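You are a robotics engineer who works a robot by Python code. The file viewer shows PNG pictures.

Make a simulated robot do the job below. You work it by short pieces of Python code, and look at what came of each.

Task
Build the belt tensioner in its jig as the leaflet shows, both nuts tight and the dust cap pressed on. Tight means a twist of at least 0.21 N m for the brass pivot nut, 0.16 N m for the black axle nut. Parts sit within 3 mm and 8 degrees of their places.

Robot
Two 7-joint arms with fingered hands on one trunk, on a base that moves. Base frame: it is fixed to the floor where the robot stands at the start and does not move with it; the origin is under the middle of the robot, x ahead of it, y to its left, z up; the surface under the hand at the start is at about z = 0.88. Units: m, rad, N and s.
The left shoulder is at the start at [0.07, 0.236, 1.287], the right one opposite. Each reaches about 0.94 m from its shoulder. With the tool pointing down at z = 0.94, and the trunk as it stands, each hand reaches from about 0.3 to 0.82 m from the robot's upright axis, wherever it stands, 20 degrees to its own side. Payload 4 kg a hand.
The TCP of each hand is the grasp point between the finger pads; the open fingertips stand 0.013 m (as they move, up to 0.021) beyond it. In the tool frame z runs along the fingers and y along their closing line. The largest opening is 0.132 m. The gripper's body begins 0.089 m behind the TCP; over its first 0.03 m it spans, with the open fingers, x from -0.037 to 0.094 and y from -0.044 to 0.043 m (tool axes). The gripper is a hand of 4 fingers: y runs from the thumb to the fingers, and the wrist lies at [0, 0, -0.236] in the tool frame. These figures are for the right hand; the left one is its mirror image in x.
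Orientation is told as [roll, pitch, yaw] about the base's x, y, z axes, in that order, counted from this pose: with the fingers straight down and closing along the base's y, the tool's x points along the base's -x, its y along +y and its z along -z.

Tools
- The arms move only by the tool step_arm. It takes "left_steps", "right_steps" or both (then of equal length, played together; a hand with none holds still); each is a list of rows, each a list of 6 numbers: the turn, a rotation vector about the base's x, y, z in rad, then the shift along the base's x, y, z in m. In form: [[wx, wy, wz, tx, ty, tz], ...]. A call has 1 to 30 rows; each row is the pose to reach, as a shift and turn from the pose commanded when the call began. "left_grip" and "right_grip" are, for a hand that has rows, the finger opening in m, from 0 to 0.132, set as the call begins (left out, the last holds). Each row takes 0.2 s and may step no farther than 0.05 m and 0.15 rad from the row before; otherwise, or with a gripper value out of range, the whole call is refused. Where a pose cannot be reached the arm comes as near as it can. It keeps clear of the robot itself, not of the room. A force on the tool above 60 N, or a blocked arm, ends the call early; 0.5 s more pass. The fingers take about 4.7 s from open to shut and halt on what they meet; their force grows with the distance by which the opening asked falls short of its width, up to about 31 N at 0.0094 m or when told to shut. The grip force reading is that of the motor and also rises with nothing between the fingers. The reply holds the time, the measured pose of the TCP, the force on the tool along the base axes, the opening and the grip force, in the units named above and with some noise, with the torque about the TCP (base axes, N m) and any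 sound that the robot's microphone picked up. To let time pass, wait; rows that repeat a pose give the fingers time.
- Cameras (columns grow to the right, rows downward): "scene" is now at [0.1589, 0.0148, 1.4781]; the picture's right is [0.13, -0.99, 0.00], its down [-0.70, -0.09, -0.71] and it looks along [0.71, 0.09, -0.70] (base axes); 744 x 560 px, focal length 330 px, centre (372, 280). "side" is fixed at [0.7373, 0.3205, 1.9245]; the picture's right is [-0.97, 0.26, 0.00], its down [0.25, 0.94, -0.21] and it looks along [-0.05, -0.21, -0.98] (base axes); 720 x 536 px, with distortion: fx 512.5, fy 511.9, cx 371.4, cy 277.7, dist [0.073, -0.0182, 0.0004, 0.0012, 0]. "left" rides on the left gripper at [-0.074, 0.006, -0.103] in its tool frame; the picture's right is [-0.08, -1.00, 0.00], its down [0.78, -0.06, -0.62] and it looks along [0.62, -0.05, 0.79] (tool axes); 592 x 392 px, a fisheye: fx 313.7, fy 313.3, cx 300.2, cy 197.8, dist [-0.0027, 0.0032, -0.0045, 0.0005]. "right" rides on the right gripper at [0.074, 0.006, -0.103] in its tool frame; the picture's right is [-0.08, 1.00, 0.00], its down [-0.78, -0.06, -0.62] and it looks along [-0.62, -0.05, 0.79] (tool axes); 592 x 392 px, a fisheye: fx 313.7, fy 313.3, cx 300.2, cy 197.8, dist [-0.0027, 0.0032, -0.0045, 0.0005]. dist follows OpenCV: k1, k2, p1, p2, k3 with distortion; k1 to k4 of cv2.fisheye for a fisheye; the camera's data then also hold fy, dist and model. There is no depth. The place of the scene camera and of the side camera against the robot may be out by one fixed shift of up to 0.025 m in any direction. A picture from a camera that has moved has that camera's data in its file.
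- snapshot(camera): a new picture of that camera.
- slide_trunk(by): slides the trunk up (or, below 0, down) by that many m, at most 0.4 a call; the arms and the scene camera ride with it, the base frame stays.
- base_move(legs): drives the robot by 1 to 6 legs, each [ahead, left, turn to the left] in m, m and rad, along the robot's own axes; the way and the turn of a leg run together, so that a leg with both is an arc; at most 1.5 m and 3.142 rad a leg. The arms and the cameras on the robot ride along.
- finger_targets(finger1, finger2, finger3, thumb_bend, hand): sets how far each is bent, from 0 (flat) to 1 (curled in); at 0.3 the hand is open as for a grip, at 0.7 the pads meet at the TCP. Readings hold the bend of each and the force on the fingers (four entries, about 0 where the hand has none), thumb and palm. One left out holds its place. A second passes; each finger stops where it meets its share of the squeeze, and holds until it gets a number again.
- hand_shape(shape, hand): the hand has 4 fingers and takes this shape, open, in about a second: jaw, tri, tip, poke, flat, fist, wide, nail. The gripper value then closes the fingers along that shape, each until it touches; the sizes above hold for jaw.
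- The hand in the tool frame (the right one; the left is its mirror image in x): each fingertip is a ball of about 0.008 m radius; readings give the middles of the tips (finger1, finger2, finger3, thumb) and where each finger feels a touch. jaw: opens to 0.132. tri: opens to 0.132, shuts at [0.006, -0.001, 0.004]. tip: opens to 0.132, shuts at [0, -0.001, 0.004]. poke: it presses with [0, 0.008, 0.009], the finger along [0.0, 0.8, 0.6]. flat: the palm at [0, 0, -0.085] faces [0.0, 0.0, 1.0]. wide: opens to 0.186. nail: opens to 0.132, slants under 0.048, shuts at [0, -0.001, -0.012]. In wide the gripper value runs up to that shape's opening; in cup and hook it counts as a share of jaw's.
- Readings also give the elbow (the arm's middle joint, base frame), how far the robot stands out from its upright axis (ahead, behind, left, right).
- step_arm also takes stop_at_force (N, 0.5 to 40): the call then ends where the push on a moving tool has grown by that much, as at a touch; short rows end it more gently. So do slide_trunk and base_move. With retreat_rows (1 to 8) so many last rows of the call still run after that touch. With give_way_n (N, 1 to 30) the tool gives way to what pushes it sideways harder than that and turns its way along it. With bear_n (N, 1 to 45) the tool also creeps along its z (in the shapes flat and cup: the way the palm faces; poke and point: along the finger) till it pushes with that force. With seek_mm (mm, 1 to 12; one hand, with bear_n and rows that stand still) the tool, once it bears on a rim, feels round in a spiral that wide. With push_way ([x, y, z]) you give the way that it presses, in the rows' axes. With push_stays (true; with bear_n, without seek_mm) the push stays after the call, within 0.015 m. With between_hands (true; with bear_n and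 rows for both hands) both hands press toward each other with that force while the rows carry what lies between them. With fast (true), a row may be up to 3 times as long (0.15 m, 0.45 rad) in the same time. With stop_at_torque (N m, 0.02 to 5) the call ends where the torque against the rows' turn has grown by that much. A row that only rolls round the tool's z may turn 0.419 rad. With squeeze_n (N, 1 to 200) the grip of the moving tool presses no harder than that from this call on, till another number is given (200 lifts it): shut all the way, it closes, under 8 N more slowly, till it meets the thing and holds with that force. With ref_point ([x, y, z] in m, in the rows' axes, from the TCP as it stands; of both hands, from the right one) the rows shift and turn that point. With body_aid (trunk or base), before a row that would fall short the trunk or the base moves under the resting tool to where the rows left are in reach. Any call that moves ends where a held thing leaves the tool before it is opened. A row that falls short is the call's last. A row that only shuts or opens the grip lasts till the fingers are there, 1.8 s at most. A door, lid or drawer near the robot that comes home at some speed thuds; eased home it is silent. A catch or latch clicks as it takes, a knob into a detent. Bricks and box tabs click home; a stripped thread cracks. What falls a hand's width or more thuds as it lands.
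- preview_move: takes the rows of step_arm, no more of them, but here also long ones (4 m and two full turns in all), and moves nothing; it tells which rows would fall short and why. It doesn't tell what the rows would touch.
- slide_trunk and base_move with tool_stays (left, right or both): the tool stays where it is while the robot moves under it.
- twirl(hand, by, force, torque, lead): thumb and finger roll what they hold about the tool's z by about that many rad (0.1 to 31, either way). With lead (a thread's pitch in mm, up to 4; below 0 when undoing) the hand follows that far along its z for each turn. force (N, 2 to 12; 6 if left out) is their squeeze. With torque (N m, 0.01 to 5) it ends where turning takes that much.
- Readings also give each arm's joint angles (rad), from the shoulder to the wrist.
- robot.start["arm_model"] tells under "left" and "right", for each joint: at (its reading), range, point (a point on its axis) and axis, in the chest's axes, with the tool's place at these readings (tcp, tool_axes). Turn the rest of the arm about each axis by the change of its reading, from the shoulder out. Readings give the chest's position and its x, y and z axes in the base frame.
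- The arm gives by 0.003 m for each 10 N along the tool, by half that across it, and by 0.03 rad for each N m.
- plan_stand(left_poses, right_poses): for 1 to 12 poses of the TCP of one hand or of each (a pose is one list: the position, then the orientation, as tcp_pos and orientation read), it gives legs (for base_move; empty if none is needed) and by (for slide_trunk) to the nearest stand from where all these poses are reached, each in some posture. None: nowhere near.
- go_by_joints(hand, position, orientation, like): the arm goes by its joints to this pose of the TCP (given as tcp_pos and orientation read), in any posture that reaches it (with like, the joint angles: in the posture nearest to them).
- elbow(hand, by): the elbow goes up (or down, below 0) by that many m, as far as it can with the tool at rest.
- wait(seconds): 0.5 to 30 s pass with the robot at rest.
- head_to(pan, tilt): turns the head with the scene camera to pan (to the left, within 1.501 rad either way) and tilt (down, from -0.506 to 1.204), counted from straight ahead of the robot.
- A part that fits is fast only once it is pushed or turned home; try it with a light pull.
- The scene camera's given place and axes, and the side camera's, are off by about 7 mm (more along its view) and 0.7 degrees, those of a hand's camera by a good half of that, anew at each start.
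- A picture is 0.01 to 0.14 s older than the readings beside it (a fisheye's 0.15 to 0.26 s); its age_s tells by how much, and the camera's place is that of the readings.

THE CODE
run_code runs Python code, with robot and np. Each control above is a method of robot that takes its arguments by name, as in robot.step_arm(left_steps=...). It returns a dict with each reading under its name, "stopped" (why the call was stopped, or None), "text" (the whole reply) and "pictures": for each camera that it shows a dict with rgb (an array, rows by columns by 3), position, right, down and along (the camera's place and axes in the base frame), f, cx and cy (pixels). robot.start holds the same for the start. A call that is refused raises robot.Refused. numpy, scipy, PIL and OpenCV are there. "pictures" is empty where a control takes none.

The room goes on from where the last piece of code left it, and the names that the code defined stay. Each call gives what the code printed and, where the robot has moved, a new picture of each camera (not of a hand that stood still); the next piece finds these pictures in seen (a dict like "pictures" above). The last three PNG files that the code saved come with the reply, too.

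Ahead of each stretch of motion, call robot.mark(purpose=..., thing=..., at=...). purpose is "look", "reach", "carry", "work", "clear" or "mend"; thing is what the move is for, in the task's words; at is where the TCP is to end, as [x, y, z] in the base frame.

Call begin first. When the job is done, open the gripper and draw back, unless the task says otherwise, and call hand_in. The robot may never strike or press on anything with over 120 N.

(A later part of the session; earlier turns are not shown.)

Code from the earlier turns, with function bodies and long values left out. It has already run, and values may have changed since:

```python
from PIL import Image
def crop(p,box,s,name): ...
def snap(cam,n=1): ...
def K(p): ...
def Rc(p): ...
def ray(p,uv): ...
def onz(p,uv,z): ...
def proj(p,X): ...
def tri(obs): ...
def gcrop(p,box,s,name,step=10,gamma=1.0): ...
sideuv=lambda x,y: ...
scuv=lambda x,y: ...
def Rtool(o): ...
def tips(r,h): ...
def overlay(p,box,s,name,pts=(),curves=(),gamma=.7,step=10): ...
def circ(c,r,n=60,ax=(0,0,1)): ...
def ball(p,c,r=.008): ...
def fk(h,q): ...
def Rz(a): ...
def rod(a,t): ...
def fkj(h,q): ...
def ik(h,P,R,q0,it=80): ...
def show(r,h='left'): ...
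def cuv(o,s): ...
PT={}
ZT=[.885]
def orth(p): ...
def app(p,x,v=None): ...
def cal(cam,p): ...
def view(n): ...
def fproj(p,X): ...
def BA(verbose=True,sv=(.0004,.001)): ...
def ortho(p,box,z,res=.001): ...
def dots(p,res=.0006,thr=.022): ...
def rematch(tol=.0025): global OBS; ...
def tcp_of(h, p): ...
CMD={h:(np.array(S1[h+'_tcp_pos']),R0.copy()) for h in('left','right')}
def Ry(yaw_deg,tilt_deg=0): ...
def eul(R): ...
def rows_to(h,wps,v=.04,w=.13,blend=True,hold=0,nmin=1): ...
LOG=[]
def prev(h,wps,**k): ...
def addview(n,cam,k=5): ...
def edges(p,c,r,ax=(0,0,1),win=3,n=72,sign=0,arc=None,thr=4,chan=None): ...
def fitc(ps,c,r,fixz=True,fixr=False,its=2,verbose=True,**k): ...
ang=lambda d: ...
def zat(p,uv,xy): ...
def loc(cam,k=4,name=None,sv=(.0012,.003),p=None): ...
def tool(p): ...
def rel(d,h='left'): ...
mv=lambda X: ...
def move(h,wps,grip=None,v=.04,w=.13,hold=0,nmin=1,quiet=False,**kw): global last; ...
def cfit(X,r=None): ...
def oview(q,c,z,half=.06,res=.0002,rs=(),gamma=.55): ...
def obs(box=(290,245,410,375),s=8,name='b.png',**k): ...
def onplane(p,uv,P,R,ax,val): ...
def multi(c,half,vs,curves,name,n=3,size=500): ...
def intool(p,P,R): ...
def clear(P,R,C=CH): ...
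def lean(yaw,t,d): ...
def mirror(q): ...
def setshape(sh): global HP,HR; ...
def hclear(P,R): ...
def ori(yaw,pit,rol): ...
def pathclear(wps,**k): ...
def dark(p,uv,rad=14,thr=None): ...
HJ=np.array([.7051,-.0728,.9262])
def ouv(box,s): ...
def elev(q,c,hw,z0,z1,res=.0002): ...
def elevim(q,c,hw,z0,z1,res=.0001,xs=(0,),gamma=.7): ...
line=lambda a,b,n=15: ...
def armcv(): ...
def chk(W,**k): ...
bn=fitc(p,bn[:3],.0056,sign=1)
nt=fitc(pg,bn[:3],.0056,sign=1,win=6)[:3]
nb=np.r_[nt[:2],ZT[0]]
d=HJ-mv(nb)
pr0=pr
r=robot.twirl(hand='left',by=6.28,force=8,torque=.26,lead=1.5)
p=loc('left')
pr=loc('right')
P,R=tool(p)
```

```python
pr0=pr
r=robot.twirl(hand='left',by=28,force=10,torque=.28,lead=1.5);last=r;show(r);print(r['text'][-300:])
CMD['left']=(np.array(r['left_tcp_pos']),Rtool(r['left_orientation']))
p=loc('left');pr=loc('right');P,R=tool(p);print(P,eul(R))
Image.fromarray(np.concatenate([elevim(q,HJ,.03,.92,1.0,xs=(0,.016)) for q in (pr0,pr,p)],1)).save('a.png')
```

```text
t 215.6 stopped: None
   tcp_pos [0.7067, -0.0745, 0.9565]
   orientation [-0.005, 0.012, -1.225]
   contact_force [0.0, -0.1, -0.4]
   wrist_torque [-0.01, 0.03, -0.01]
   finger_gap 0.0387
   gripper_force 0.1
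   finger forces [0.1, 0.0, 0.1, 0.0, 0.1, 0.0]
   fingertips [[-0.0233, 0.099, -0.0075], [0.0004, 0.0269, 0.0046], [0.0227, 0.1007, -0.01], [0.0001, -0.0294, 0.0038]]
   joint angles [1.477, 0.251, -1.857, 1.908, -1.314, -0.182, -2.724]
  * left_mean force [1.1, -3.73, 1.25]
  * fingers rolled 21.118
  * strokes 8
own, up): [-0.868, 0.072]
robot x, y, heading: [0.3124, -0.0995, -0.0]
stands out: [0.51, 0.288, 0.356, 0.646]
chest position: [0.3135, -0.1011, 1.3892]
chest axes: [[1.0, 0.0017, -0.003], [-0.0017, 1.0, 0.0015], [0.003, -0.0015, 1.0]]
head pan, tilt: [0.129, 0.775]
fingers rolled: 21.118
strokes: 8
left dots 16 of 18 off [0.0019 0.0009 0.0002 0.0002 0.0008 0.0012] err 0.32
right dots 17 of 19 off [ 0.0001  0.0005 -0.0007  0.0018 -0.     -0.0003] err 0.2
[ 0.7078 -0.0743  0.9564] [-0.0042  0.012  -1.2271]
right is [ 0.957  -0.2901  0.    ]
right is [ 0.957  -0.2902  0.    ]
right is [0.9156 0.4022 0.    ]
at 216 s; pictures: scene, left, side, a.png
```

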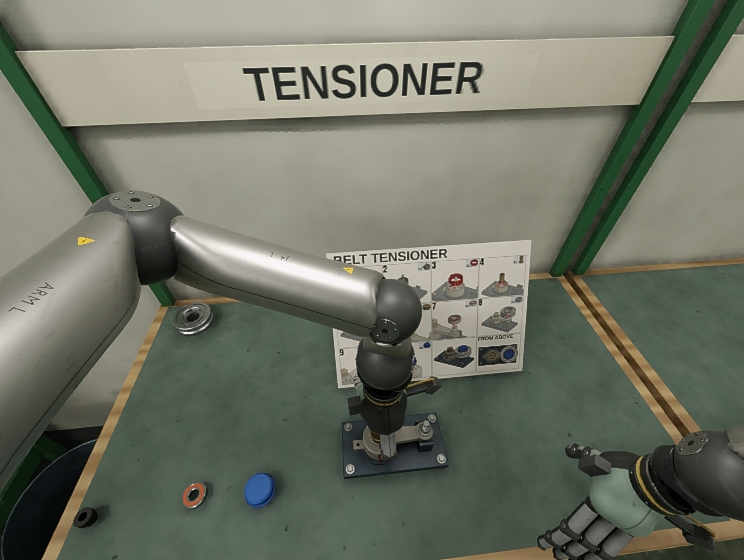

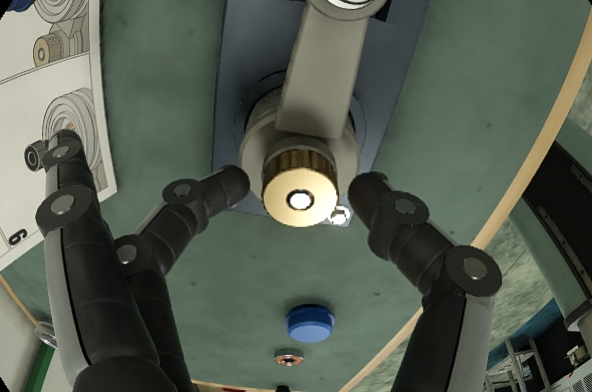

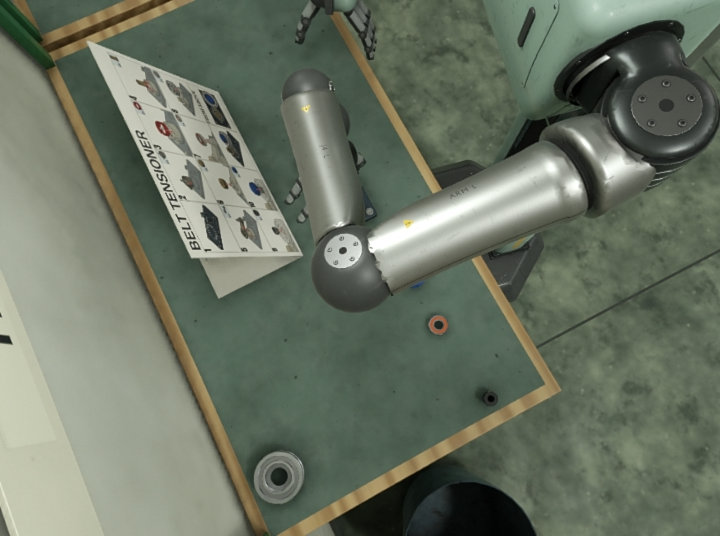

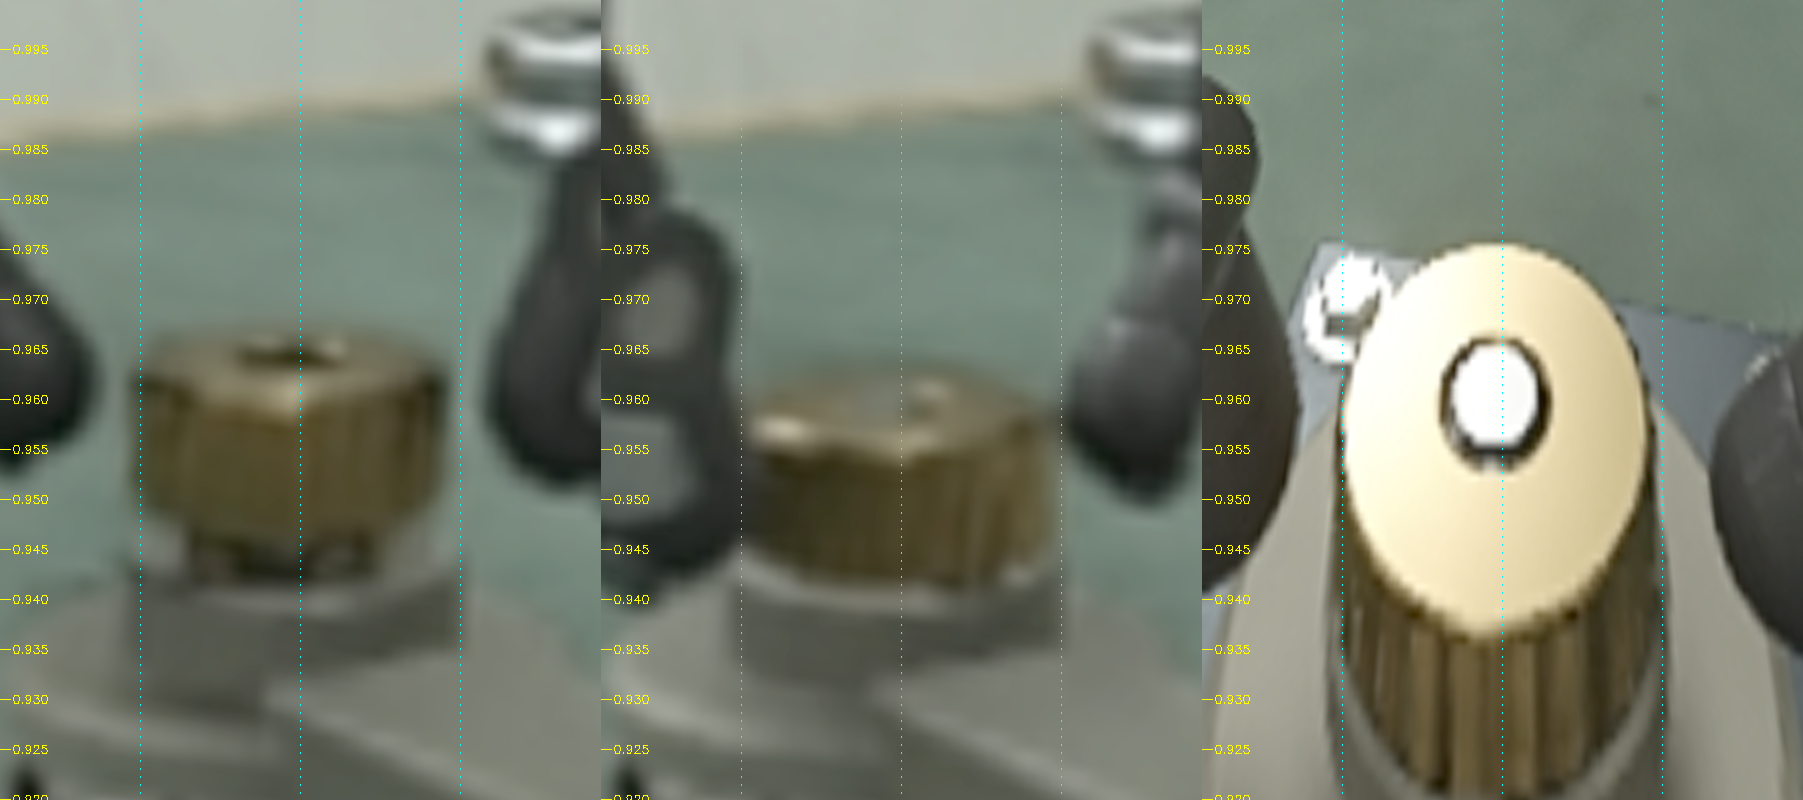

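```python
print([l for l in r['text'].split('\n') if not l.startswith(('right_','left_'))]); print(list(r.keys()))
x=fitc(p,np.r_[HJ[:2],.958],.0151,sign=-1,fixz=False,fixr=True,win=4);print(R.T@(x[:3]-P))
x0=fitc(view('l11'),bn[:3],.0151,sign=-1)
```

```text
['time_s: 215.6', 'trunk travel left (down, up): [-0.868, 0.072]', 'robot x, y, heading: [0.3124, -0.0995, -0.0]', 'stands out: [0.51, 0.288, 0.356, 0.646]', 'chest position: [0.3135, -0.1011, 1.3892]', 'chest axes: [[1.0, 0.0017, -0.003], [-0.0017, 1.0, 0.0015], [0.003, -0.0015, 1.0]]', 'head pan, tilt: [0.129, 0.775]', 'fingers rolled: 21.118', 'strokes: 8']
['stopped', 'text', 'time_s', 'left_tcp_pos', 'left_orientation', 'left_contact_force', 'left_mean force', 'left_wrist_torque', 'left_finger_gap', 'left_gripper_force', 'left_shape', 'left_bend', 'left_finger forces', 'left_fingertips', 'left_joint angles', 'left_elbow', 'right_tcp_pos', 'right_orientation', 'right_contact_force', 'right_mean force', 'right_wrist_torque', 'right_finger_gap', 'right_gripper_force', 'right_shape', 'right_bend', 'right_finger forces', 'right_fingertips', 'right_joint angles', 'right_elbow', 'trunk travel left (down, up)', 'robot x, y, heading', 'stands out', 'chest position', 'chest axes', 'head pan, tilt', 'fingers rolled', 'strokes', 'pictures']
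circle [ 0.7038 -0.0719  0.9585  0.0151] n 72 med px 0.19
[ 0.0036 -0.003  -0.002 ]
circle [0.5787 0.3543 0.897  0.015 ] n 72 med px 0.21
at 216 s; pictures: none, as the robot has not moved
```

```python
GC=np.array([.0004,-.0016,.0045])
d=np.r_[x[:2],x[2]-.0015]-(P+R@[GC[0],GC[1],0]);print(d)
def roll(a,step=.4,dz=0,hold=0,quiet=False,grip=None,**kw):
    global last
    n=max(1,int(np.ceil(abs(a)/step)));P0,Q0=CMD['left']
    rows=[[0.,0.,a*i/n,0.,0.,dz*i/n] for i in range(1,n+1)];rows+=[rows[-1]]*hold
    if grip is not None: kw['left_grip']=grip
    r=robot.step_arm(left_steps=rows,**kw);last=r;LOG.append(r)
    CMD['left']=(np.array(r['left_tcp_pos']),Ry(np.degrees(r['left_orientation'][2]))) if r['stopped'] else (P0+[0,0,dz],Rz(a)@Q0)
    if not quiet: print(r['time_s'],r['stopped'],r['left_tcp_pos'],r['left_orientation'],'F',r['left_contact_force'],'T',r['left_wrist_torque'],r['left_finger forces'],r['left_finger_gap'],{k:v for k,v in r.items() if 'sound' in k or 'hear' in k})
    return r
r=move('left',[(rel(d),Ry(-55))],quiet=True)
r=roll(np.radians(195),hold=1)
p=loc('left');P,R=tool(p);x=fitc(p,x[:3],.0151,sign=0,fixz=True,fixr=True,win=4);print(R.T@(x[:3]-P))
overlay(p,(210,110,390,250),6,'a.png',curves=[circ(x[:3],.0151)]);
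```

```text
[-0.0024  0.0026  0.0006]
219.3 None [0.7028, -0.0713, 0.9579] [0.001, -0.006, 2.442] F [-0.6, -0.2, -0.2] T [-0.02, 0.03, 0.03] [0.1, 0.0, 0.0, 0.0, 0.0, 0.1] 0.0387 {}
left dots 8 of 9 off [ 0.0007 -0.0026 -0.0004  0.0011  0.0028  0.0099] err 0.48
circle [ 0.7047 -0.0723  0.9585  0.0151] n 71 med px 0.68
[-0.0005 -0.0012 -0.0005]
at 219 s; pictures: scene, left, side, a.png
```

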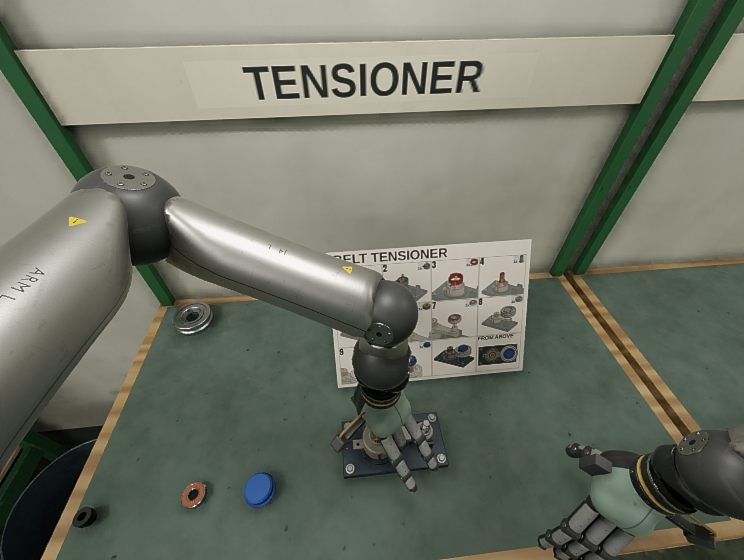

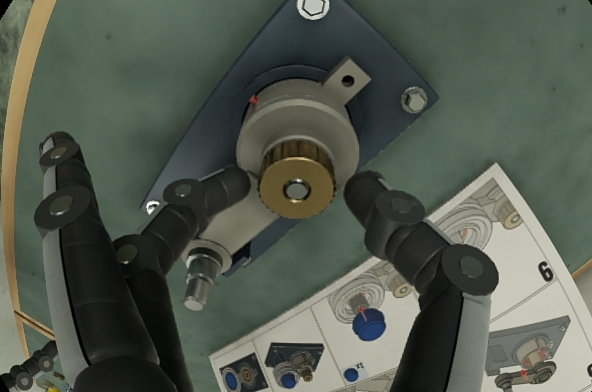

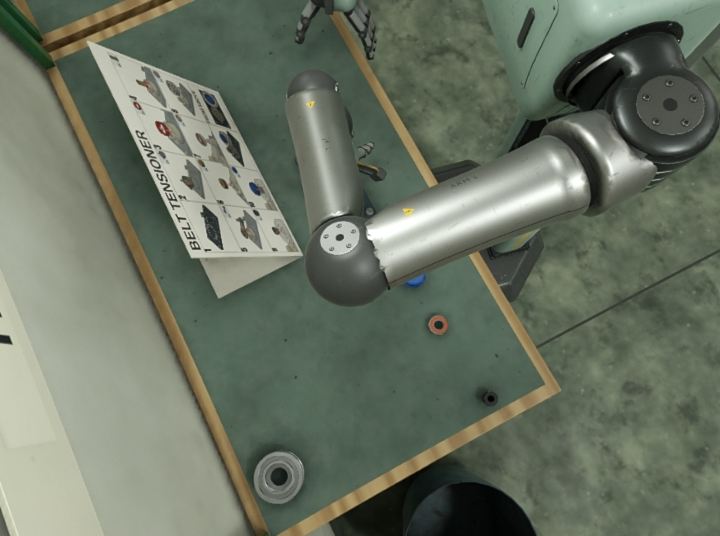

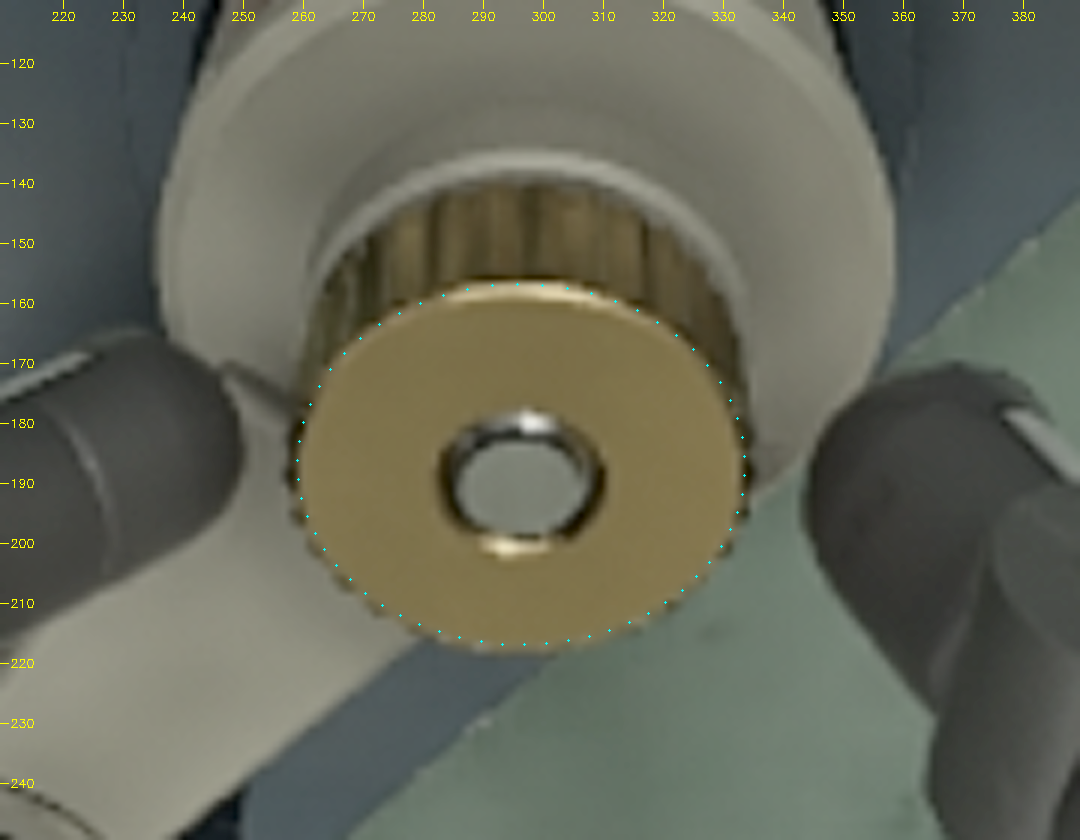

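```python
r=move('left',[(rel([0,0,-.0015]),None)],grip=.0235,hold=4)
r=roll(-3.55,step=.14,dz=-.0008,stop_at_torque=.2)
print([l for l in r['text'].split('\n') if not l.startswith(('right_','left_'))][-2:])
```

```text
t 220.7 stopped: None
   tcp_pos [0.7039, -0.0719, 0.9566]
   orientation [0.001, -0.006, 2.441]
   contact_force [0.9, 0.7, 0.1]
   wrist_torque [0.0, 0.04, 0.01]
   finger_gap 0.0283
   gripper_force 17.0
   finger forces [0.0, 16.4, 0.0, 0.0, 17.1, 0.0]
   fingertips [[-0.0229, 0.0907, -0.0018], [-0.0001, 0.0215, 0.0042], [0.0231, 0.0917, -0.0033], [-0.0002, -0.0224, 0.0025]]
   joint angles [1.557, 0.239, -1.951, 1.939, -1.215, -0.147, 0.972]
  * left_mean force [0.41, 0.42, -0.22]
  * left_touch [None, [-0.0001, 0.016, 0.0045], None, [-0.0007, -0.0165, 0.0029]]
  * left joints allow a turn about the tool's z of [4.189, -2.094]
   cmd [ 0.7043 -0.0719  0.9556] [0.     0.     2.4435]
221.8 stopped in row 3 (left hand): the torque grew by the amount asked; the commanded pose is now the measured one [0.7037, -0.0718, 0.9568] [0.004, -0.005, 2.193] F [0.2, -0.2, 0.2] T [-0.05, 0.03, 0.09] [0.1, 14.5, 0.2, 0.0, 14.4, 0.0] 0.0275 {}
['head pan, tilt: [0.129, 0.775]', 'stopped in row 3 (left hand): the torque grew by the amount asked; the commanded pose is now the measured one']
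at 222 s; pictures: scene, left, side
```

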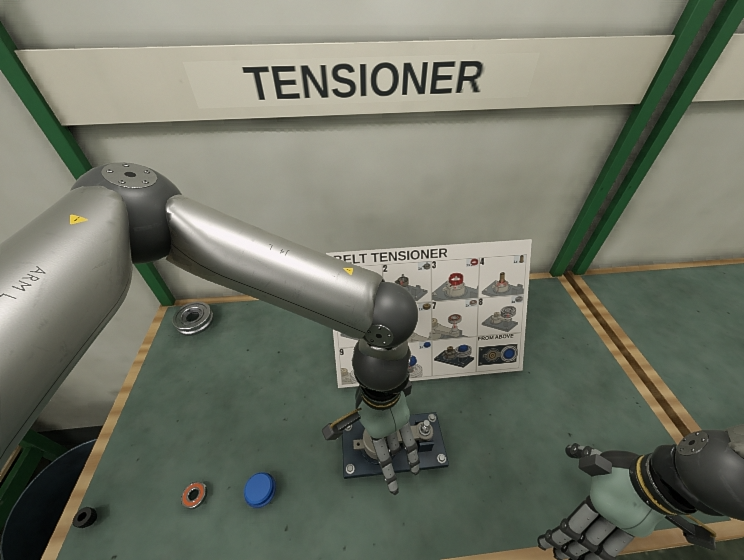

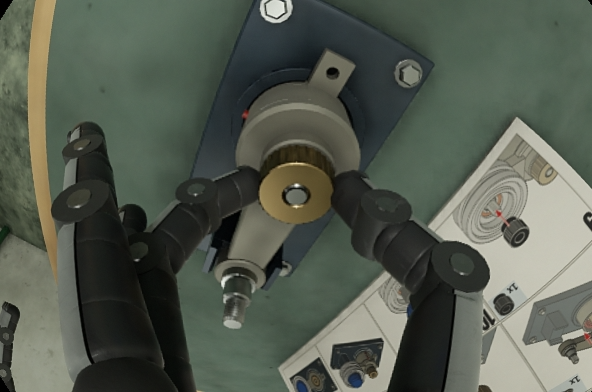

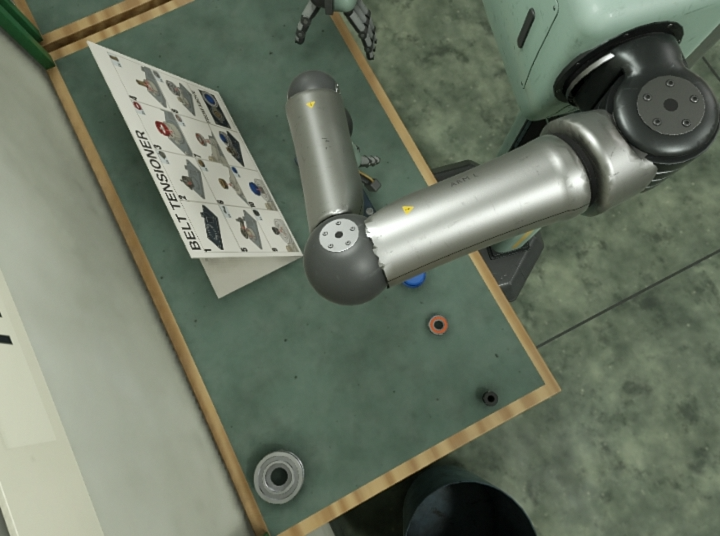

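```python
r=move('left',[(rel([0,0,0]),None)],grip=0.0,quiet=True);print(r['left_wrist_torque'],r['left_finger forces'])
t0=r['left_wrist_torque'][2]
r=roll(-.5,step=.025,stop_at_torque=max(.05,.31-t0))
print([l for l in r['text'].split('\n') if not l.startswith(('right_','left_'))][-2:])
```

```text
[-0.05, 0.02, 0.16] [0.1, 27.7, 0.0, 0.1, 28.6, 0.0]
223.6 stopped in row 4 (left hand): the torque grew by the amount asked; the commanded pose is now the measured one [0.7039, -0.0718, 0.9565] [0.001, -0.004, 2.148] F [0.4, -0.1, -0.4] T [-0.03, 0.05, 0.24] [0.1, 29.3, 0.0, 0.1, 29.9, 0.0] 0.0271 {}
['head pan, tilt: [0.129, 0.775]', 'stopped in row 4 (left hand): the torque grew by the amount asked; the commanded pose is now the measured one']
at 224 s; pictures: scene, side
```

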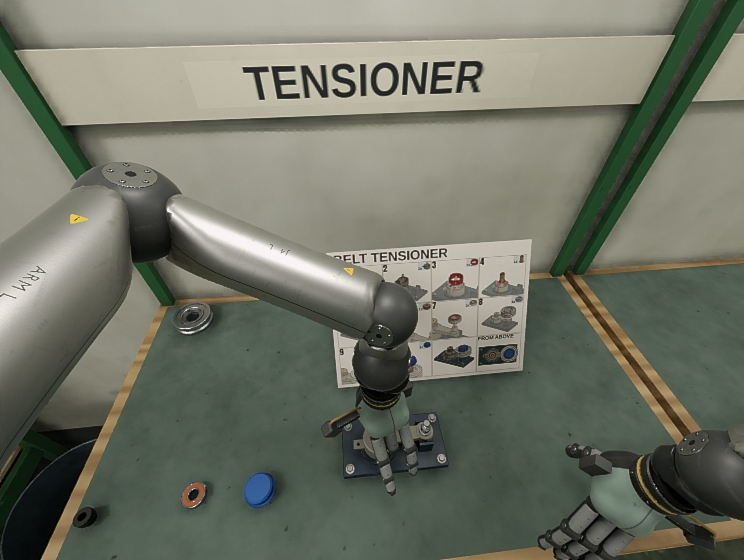

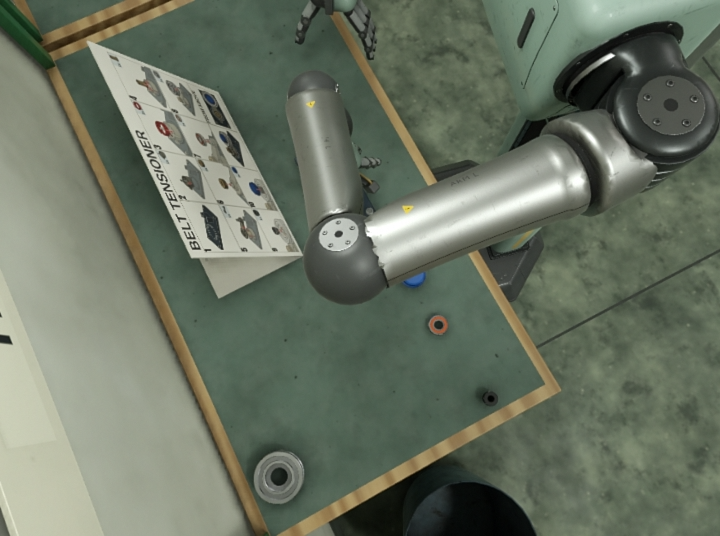

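```python
r=roll(-.03,step=.015,hold=2)
print([l for l in r['text'].split('\n') if not l.startswith(('right_','left_'))][-1:])
vs=[view(v) for v in('sd0','sc1','l1','r0','l11','l7','l4')]
be=fitc(vs,PT['bear'],.0175,sign=-1,chan=(1,0,-1),win=2,fixz=False)
multi(be[:3],.026,['sd0','l1','l11','l7','l4','sc1'],[circ(be[:3],.0195,40),circ(be[:3],.009,20),circ(np.r_[be[:2],ZT[0]],.0195,40)],'a.png')
```

```text
224.5 None [0.7039, -0.0718, 0.9565] [-0.001, -0.005, 2.12] F [0.3, 0.5, -0.2] T [-0.02, 0.08, 0.26] [0.1, 29.8, 0.0, 0.1, 29.9, 0.0] 0.0271 {}
['head pan, tilt: [0.129, 0.775]']
circle [0.5822 0.2407 0.8951 0.0169] n 504 med px 0.27
at 225 s; pictures: scene, side, a.png
```

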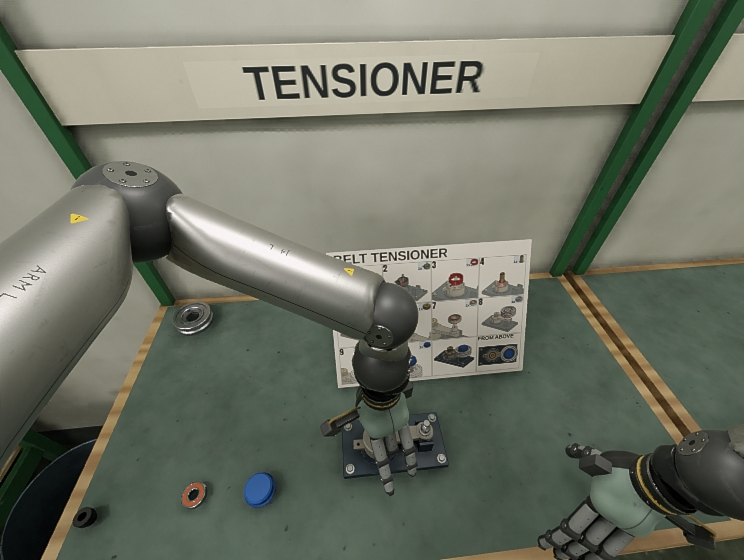

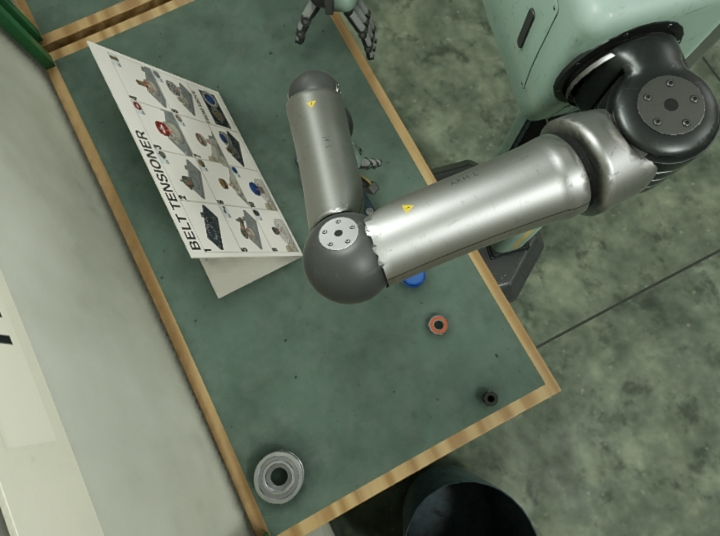

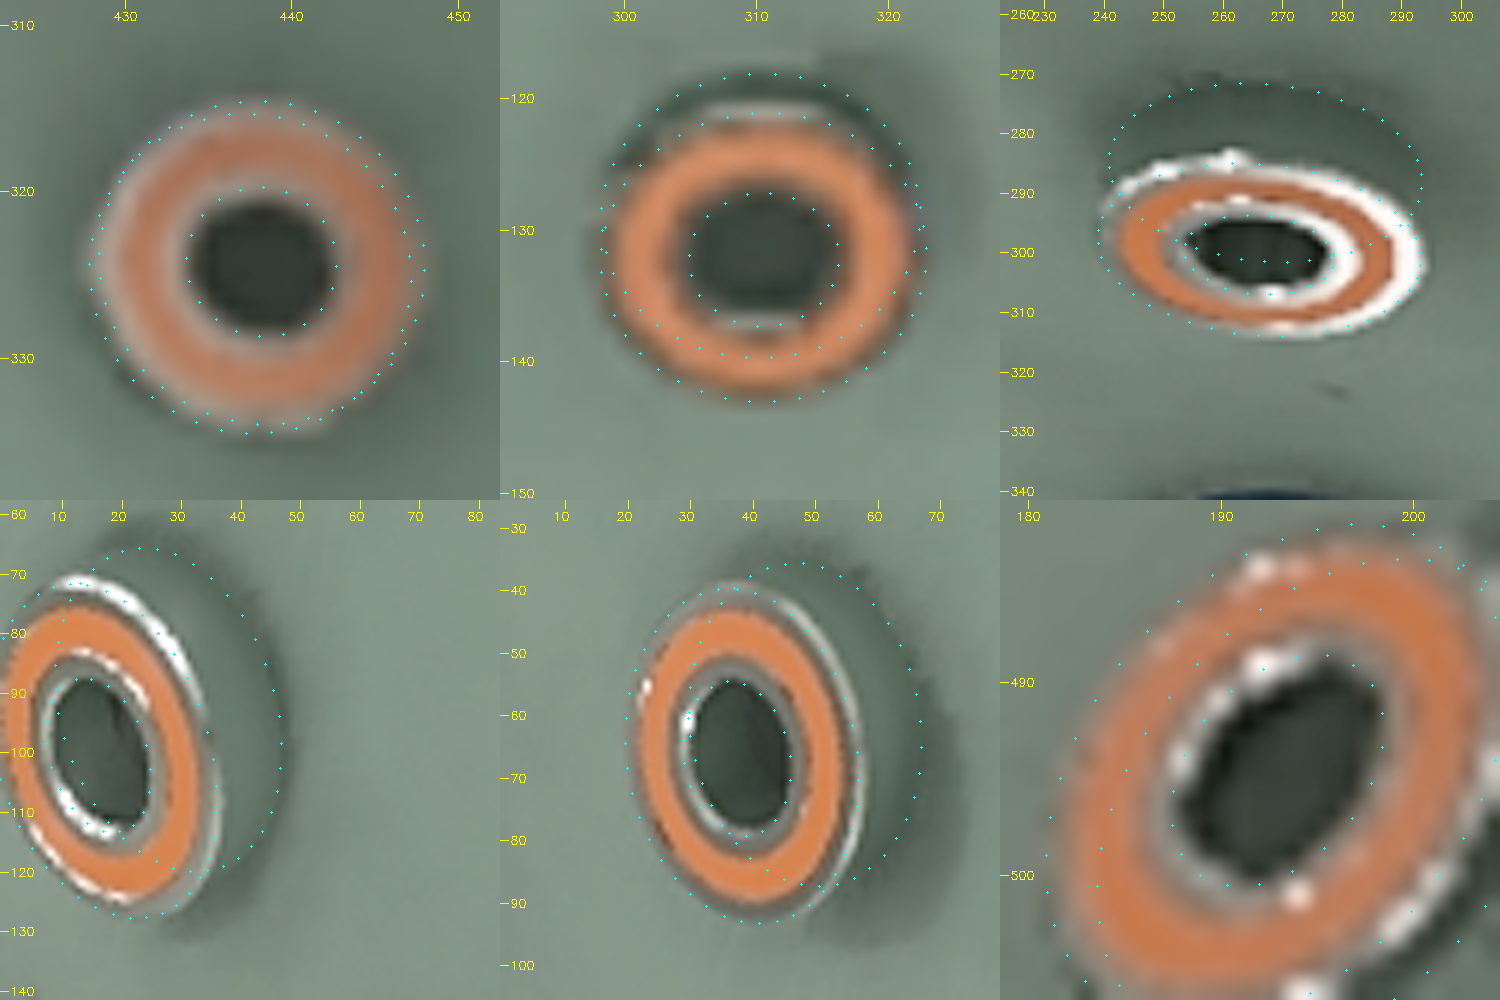

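```python
r=roll(-.075,step=.025,hold=2,stop_at_torque=.12)
print([l for l in r['text'].split('\n') if not l.startswith(('right_','left_'))][-1:],r['left_touch'])
```

```text
226.1 None [0.704, -0.0719, 0.9565] [0.002, -0.003, 2.045] F [0.5, 0.1, 0.5] T [0.02, 0.06, 0.34] [0.1, 30.0, 0.0, 0.0, 30.2, 0.1] 0.0271 {}
['head pan, tilt: [0.129, 0.775]'] [None, [-0.0011, 0.0169, 0.0044], None, [0.0017, -0.0153, 0.0027]]
at 226 s; pictures: scene, left, side
```

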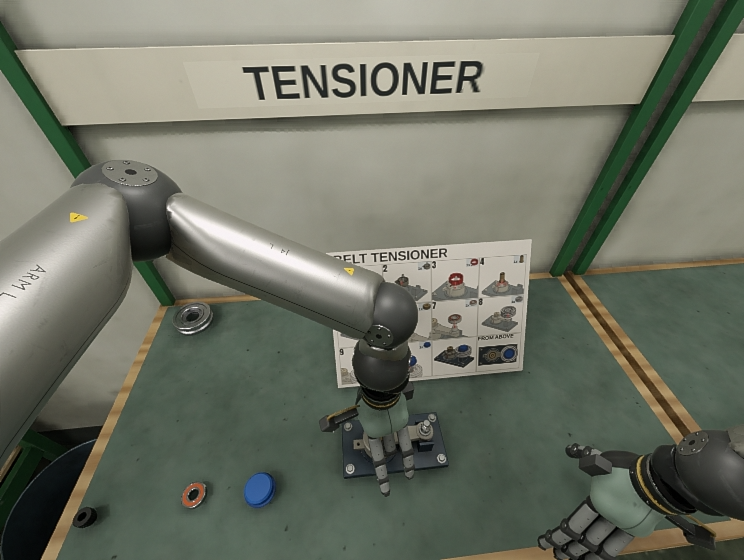

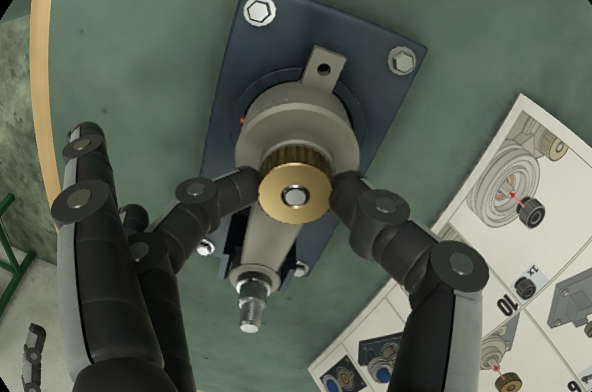

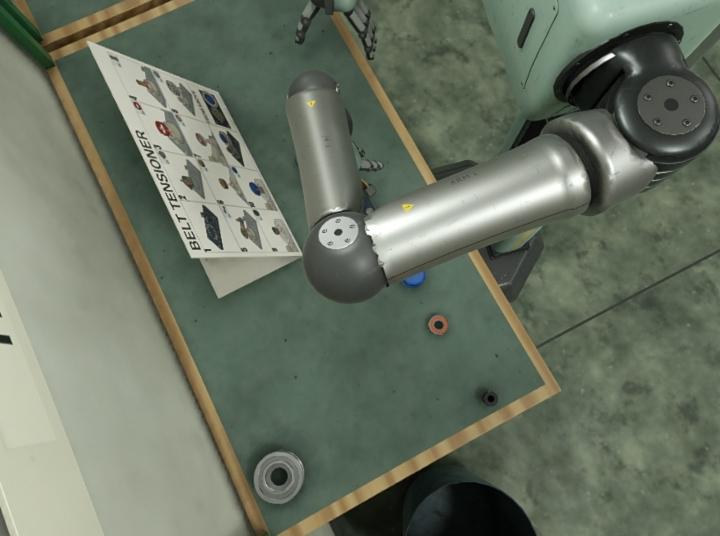

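```python
robot.mark(purpose='clear',thing='brass pivot nut',at=[.704,-.072,.982])
r=move('left',[(rel([0,0,0]),None)],grip=.049,quiet=True)
Q=ori(110,0,-2.3);T=np.r_[be[:2],ZT[0]+.008]-Q@GC;print(T)
robot.mark(purpose='reach',thing='bearing of the tensioner',at=list(T))
W=[(rel([0,0,.026]),None),([.695,-.01,.98],Q),([.64,.15,.95],Q),(T+[.004,-.01,.03],Q),(T+[.0015,-.002,.02],Q)]
prev('left',W+[(T,Q)]);chk(W)
r=move('left',W,hold=2)
p=loc('left',name='l12');P,R=tool(p);print(P,eul(R))
OR=dict(sign=-1,chan=(1,0,-1))
b2=fitc(p,be[:3],.017,win=4,**OR)
overlay(p,(230,90,370,220),7,'a.png',curves=[circ(b2[:3],.009,20),circ(b2[:3],.0198),circ(np.r_[b2[:2],ZT[0]],.0198)]);
```

```text
[0.5808 0.2406 0.8961]
11 every row is in reach
left fingertips at the last pose, as now bent (base frame): [[0.479, 0.229, 0.908], [0.55, 0.23, 0.891], [0.493, 0.185, 0.91], [0.613, 0.252, 0.89]]
11 leaflet 0.117 panel 0.373
t 231.4 stopped: None
   tcp_pos [0.5808, 0.2389, 0.9167]
   orientation [0.04, 0.003, 1.91]
   contact_force [-0.2, 0.2, 0.1]
   wrist_torque [0.0, 0.0, 0.02]
   finger_gap 0.0504
   gripper_force 0.1
   finger forces [0.2, 0.1, 0.1, 0.0, 0.0, 0.1]
   fingertips [[-0.0237, 0.0998, -0.0097], [-0.0001, 0.0318, 0.005], [0.0231, 0.1029, -0.012], [-0.0002, -0.0337, 0.0034]]
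   joint angles [1.501, 1.344, -2.178, 2.321, -1.065, -0.417, -0.367]
  * left_mean force [0.24, 0.09, -0.14]
  * left joints allow a turn about the tool's z of [2.618, -3.316]
   cmd [0.5823 0.2386 0.9161] [0.0401 0.     1.9199]
left dots 14 of 20 off [-0.0008 -0.     -0.0018 -0.0004 -0.0001  0.0004] err 0.3
[0.5807 0.2389 0.9146] [0.0401 0.0026 1.9097]
circle [0.5824 0.2409 0.8951 0.0167] n 72 med px 0.1
at 231 s; pictures: scene, left, side, a.png
```

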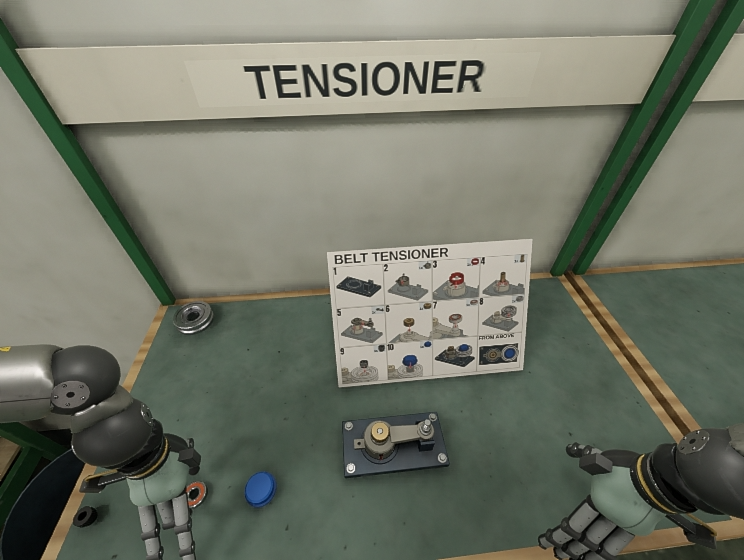

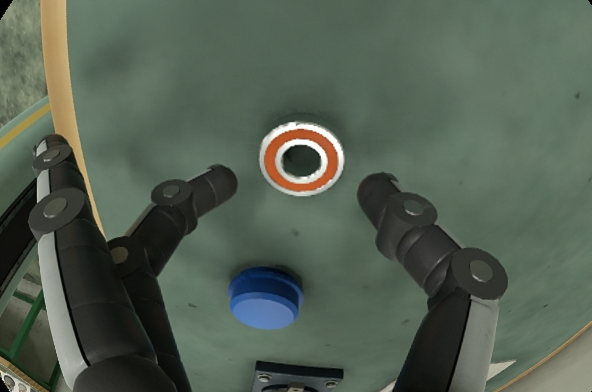

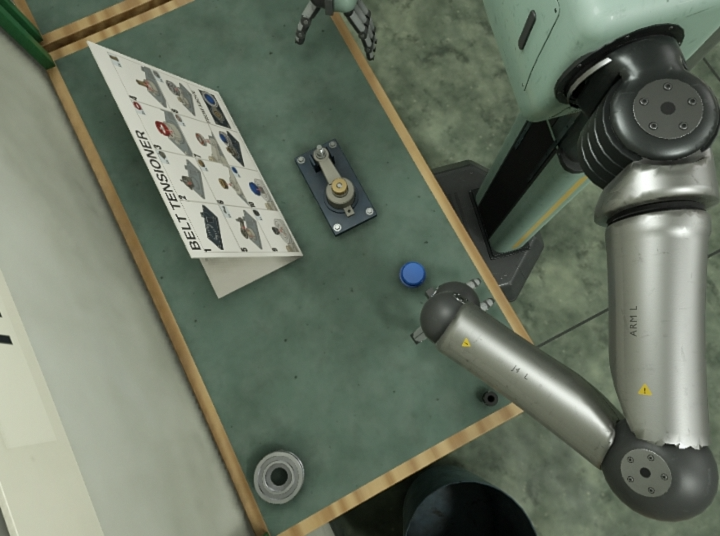

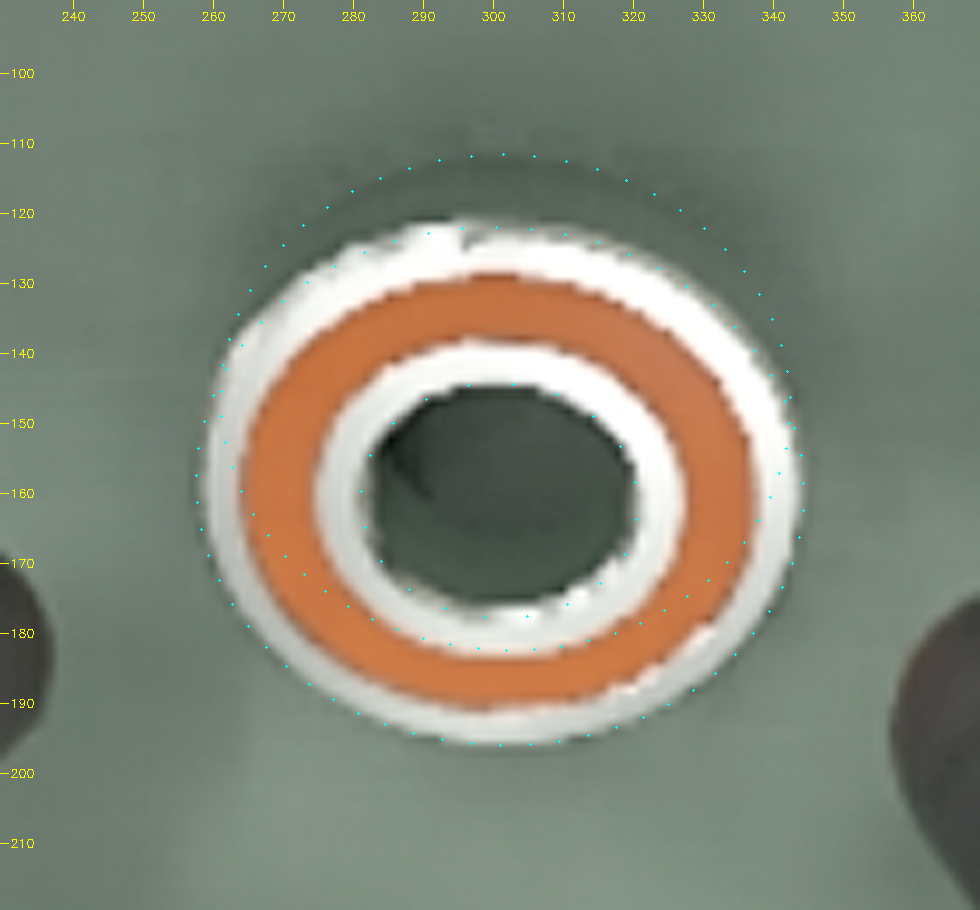

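```python
T=np.r_[b2[:2],ZT[0]+.0075]-R@GC;d=T-P;print(d)
r=move('left',[(rel([d[0],d[1],-.006]),None),(rel(d-[0,0,.002]),None)],v=.005,stop_at_force=3,hold=1,quiet=True)
p=loc('left');P,R=tool(p);x=fitc(p,b2[:3],.0167,win=5,**OR);e=R.T@(x[:3]-[0,0,.004]-P);print(r['stopped'],P,e,r['left_contact_force'])
ex=e[0]-GC[0]
if abs(ex)>.001: r=move('left',[(rel(R[:,0]*ex),None)],grip=.044,quiet=True)
r=move('left',[(rel([0,0,0]),None)],grip=0.0,hold=3)
pg=loc('left');Pg,Rg=tool(pg);bt=fitc(pg,b2[:3],.0167,win=6,**OR)[:3];bb=np.r_[bt[:2],ZT[0]];print(Pg,Rg.T@(bt-Pg))
overlay(pg,(210,110,390,250),6,'a.png',curves=[circ(bt,.009,20),circ(bt,.0195),circ(bb,.0195)]);
ps=loc('side');pc=loc('scene');pr=loc('right')
AXL=np.array([.7239,-.1559,.927])
Image.fromarray(np.concatenate([elevim(pr,AXL,.03,.92,.98,xs=(0,.0085))[:600,:600]]+[oview(q,AXL,.9395,half=.03,res=.0001,rs=(.016,)) for q in (ps,pc)],1)).save('b.png')
```

```text
[ 0.0002  0.002  -0.019 ]
left dots 12 of 17 off [-0.     -0.0012 -0.0003  0.0009 -0.0012  0.0014] err 0.28
circle [0.5825 0.241  0.8951 0.0167] n 72 med px 0.1
stopped in row 7 (left hand): the force on the tool changed by as much as was asked; the commanded pose now lies on the row's line, as far along as the tool got [0.5826 0.2401 0.8955] [-0.0009 -0.0004  0.0044] [-1.3, -1.4, 2.4]
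t 235.5 stopped: None
   tcp_pos [0.5836, 0.2397, 0.8994]
   orientation [0.046, 0.004, 1.909]
   contact_force [3.0, 2.0, 13.6]
   wrist_torque [-0.09, 0.19, -0.01]
   finger_gap 0.0357
   gripper_force 30.8
   finger forces [0.1, 34.9, 0.0, 0.0, 28.2, 0.0]
   fingertips [[-0.0232, 0.0786, 0.0031], [-0.0003, 0.022, 0.003], [0.0229, 0.0795, 0.0042], [0.0003, -0.0241, 0.0019]]
   joint angles [1.4, 1.33, -2.119, 2.267, -1.025, -0.428, -0.415]
  * left_mean force [0.65, 0.81, 8.04]
  * left_touch [None, [-0.0002, 0.02, 0.0104], None, [0.0001, -0.018, 0.0032]]
  * left joints allow a turn about the tool's z of [2.618, -3.316]
   cmd [0.5828 0.2412 0.8961] [0.037 0.002 1.911]
left dots 10 of 15 off [ 0.0001 -0.0028 -0.001   0.0006  0.0004  0.0004] err 0.23
circle [0.5828 0.239  0.8951 0.0169] n 63 med px 1.01
[0.5831 0.2401 0.8989] [0.001  0.0004 0.0038]
side dots 52 of 60 off [ 0.     -0.0001  0.0001 -0.0003  0.0003  0.0002] err 0.14
scene dots 50 of 64 off [-0.0001  0.0001  0.0001  0.0004  0.0005  0.0001] err 0.21
right dots 16 of 17 off [ 0.0023 -0.0005 -0.0007  0.0026  0.0009  0.0005] err 0.2
right is [ 0.9111 -0.4121  0.    ]
at 235 s; pictures: scene, left, side, a.png, b.png
```

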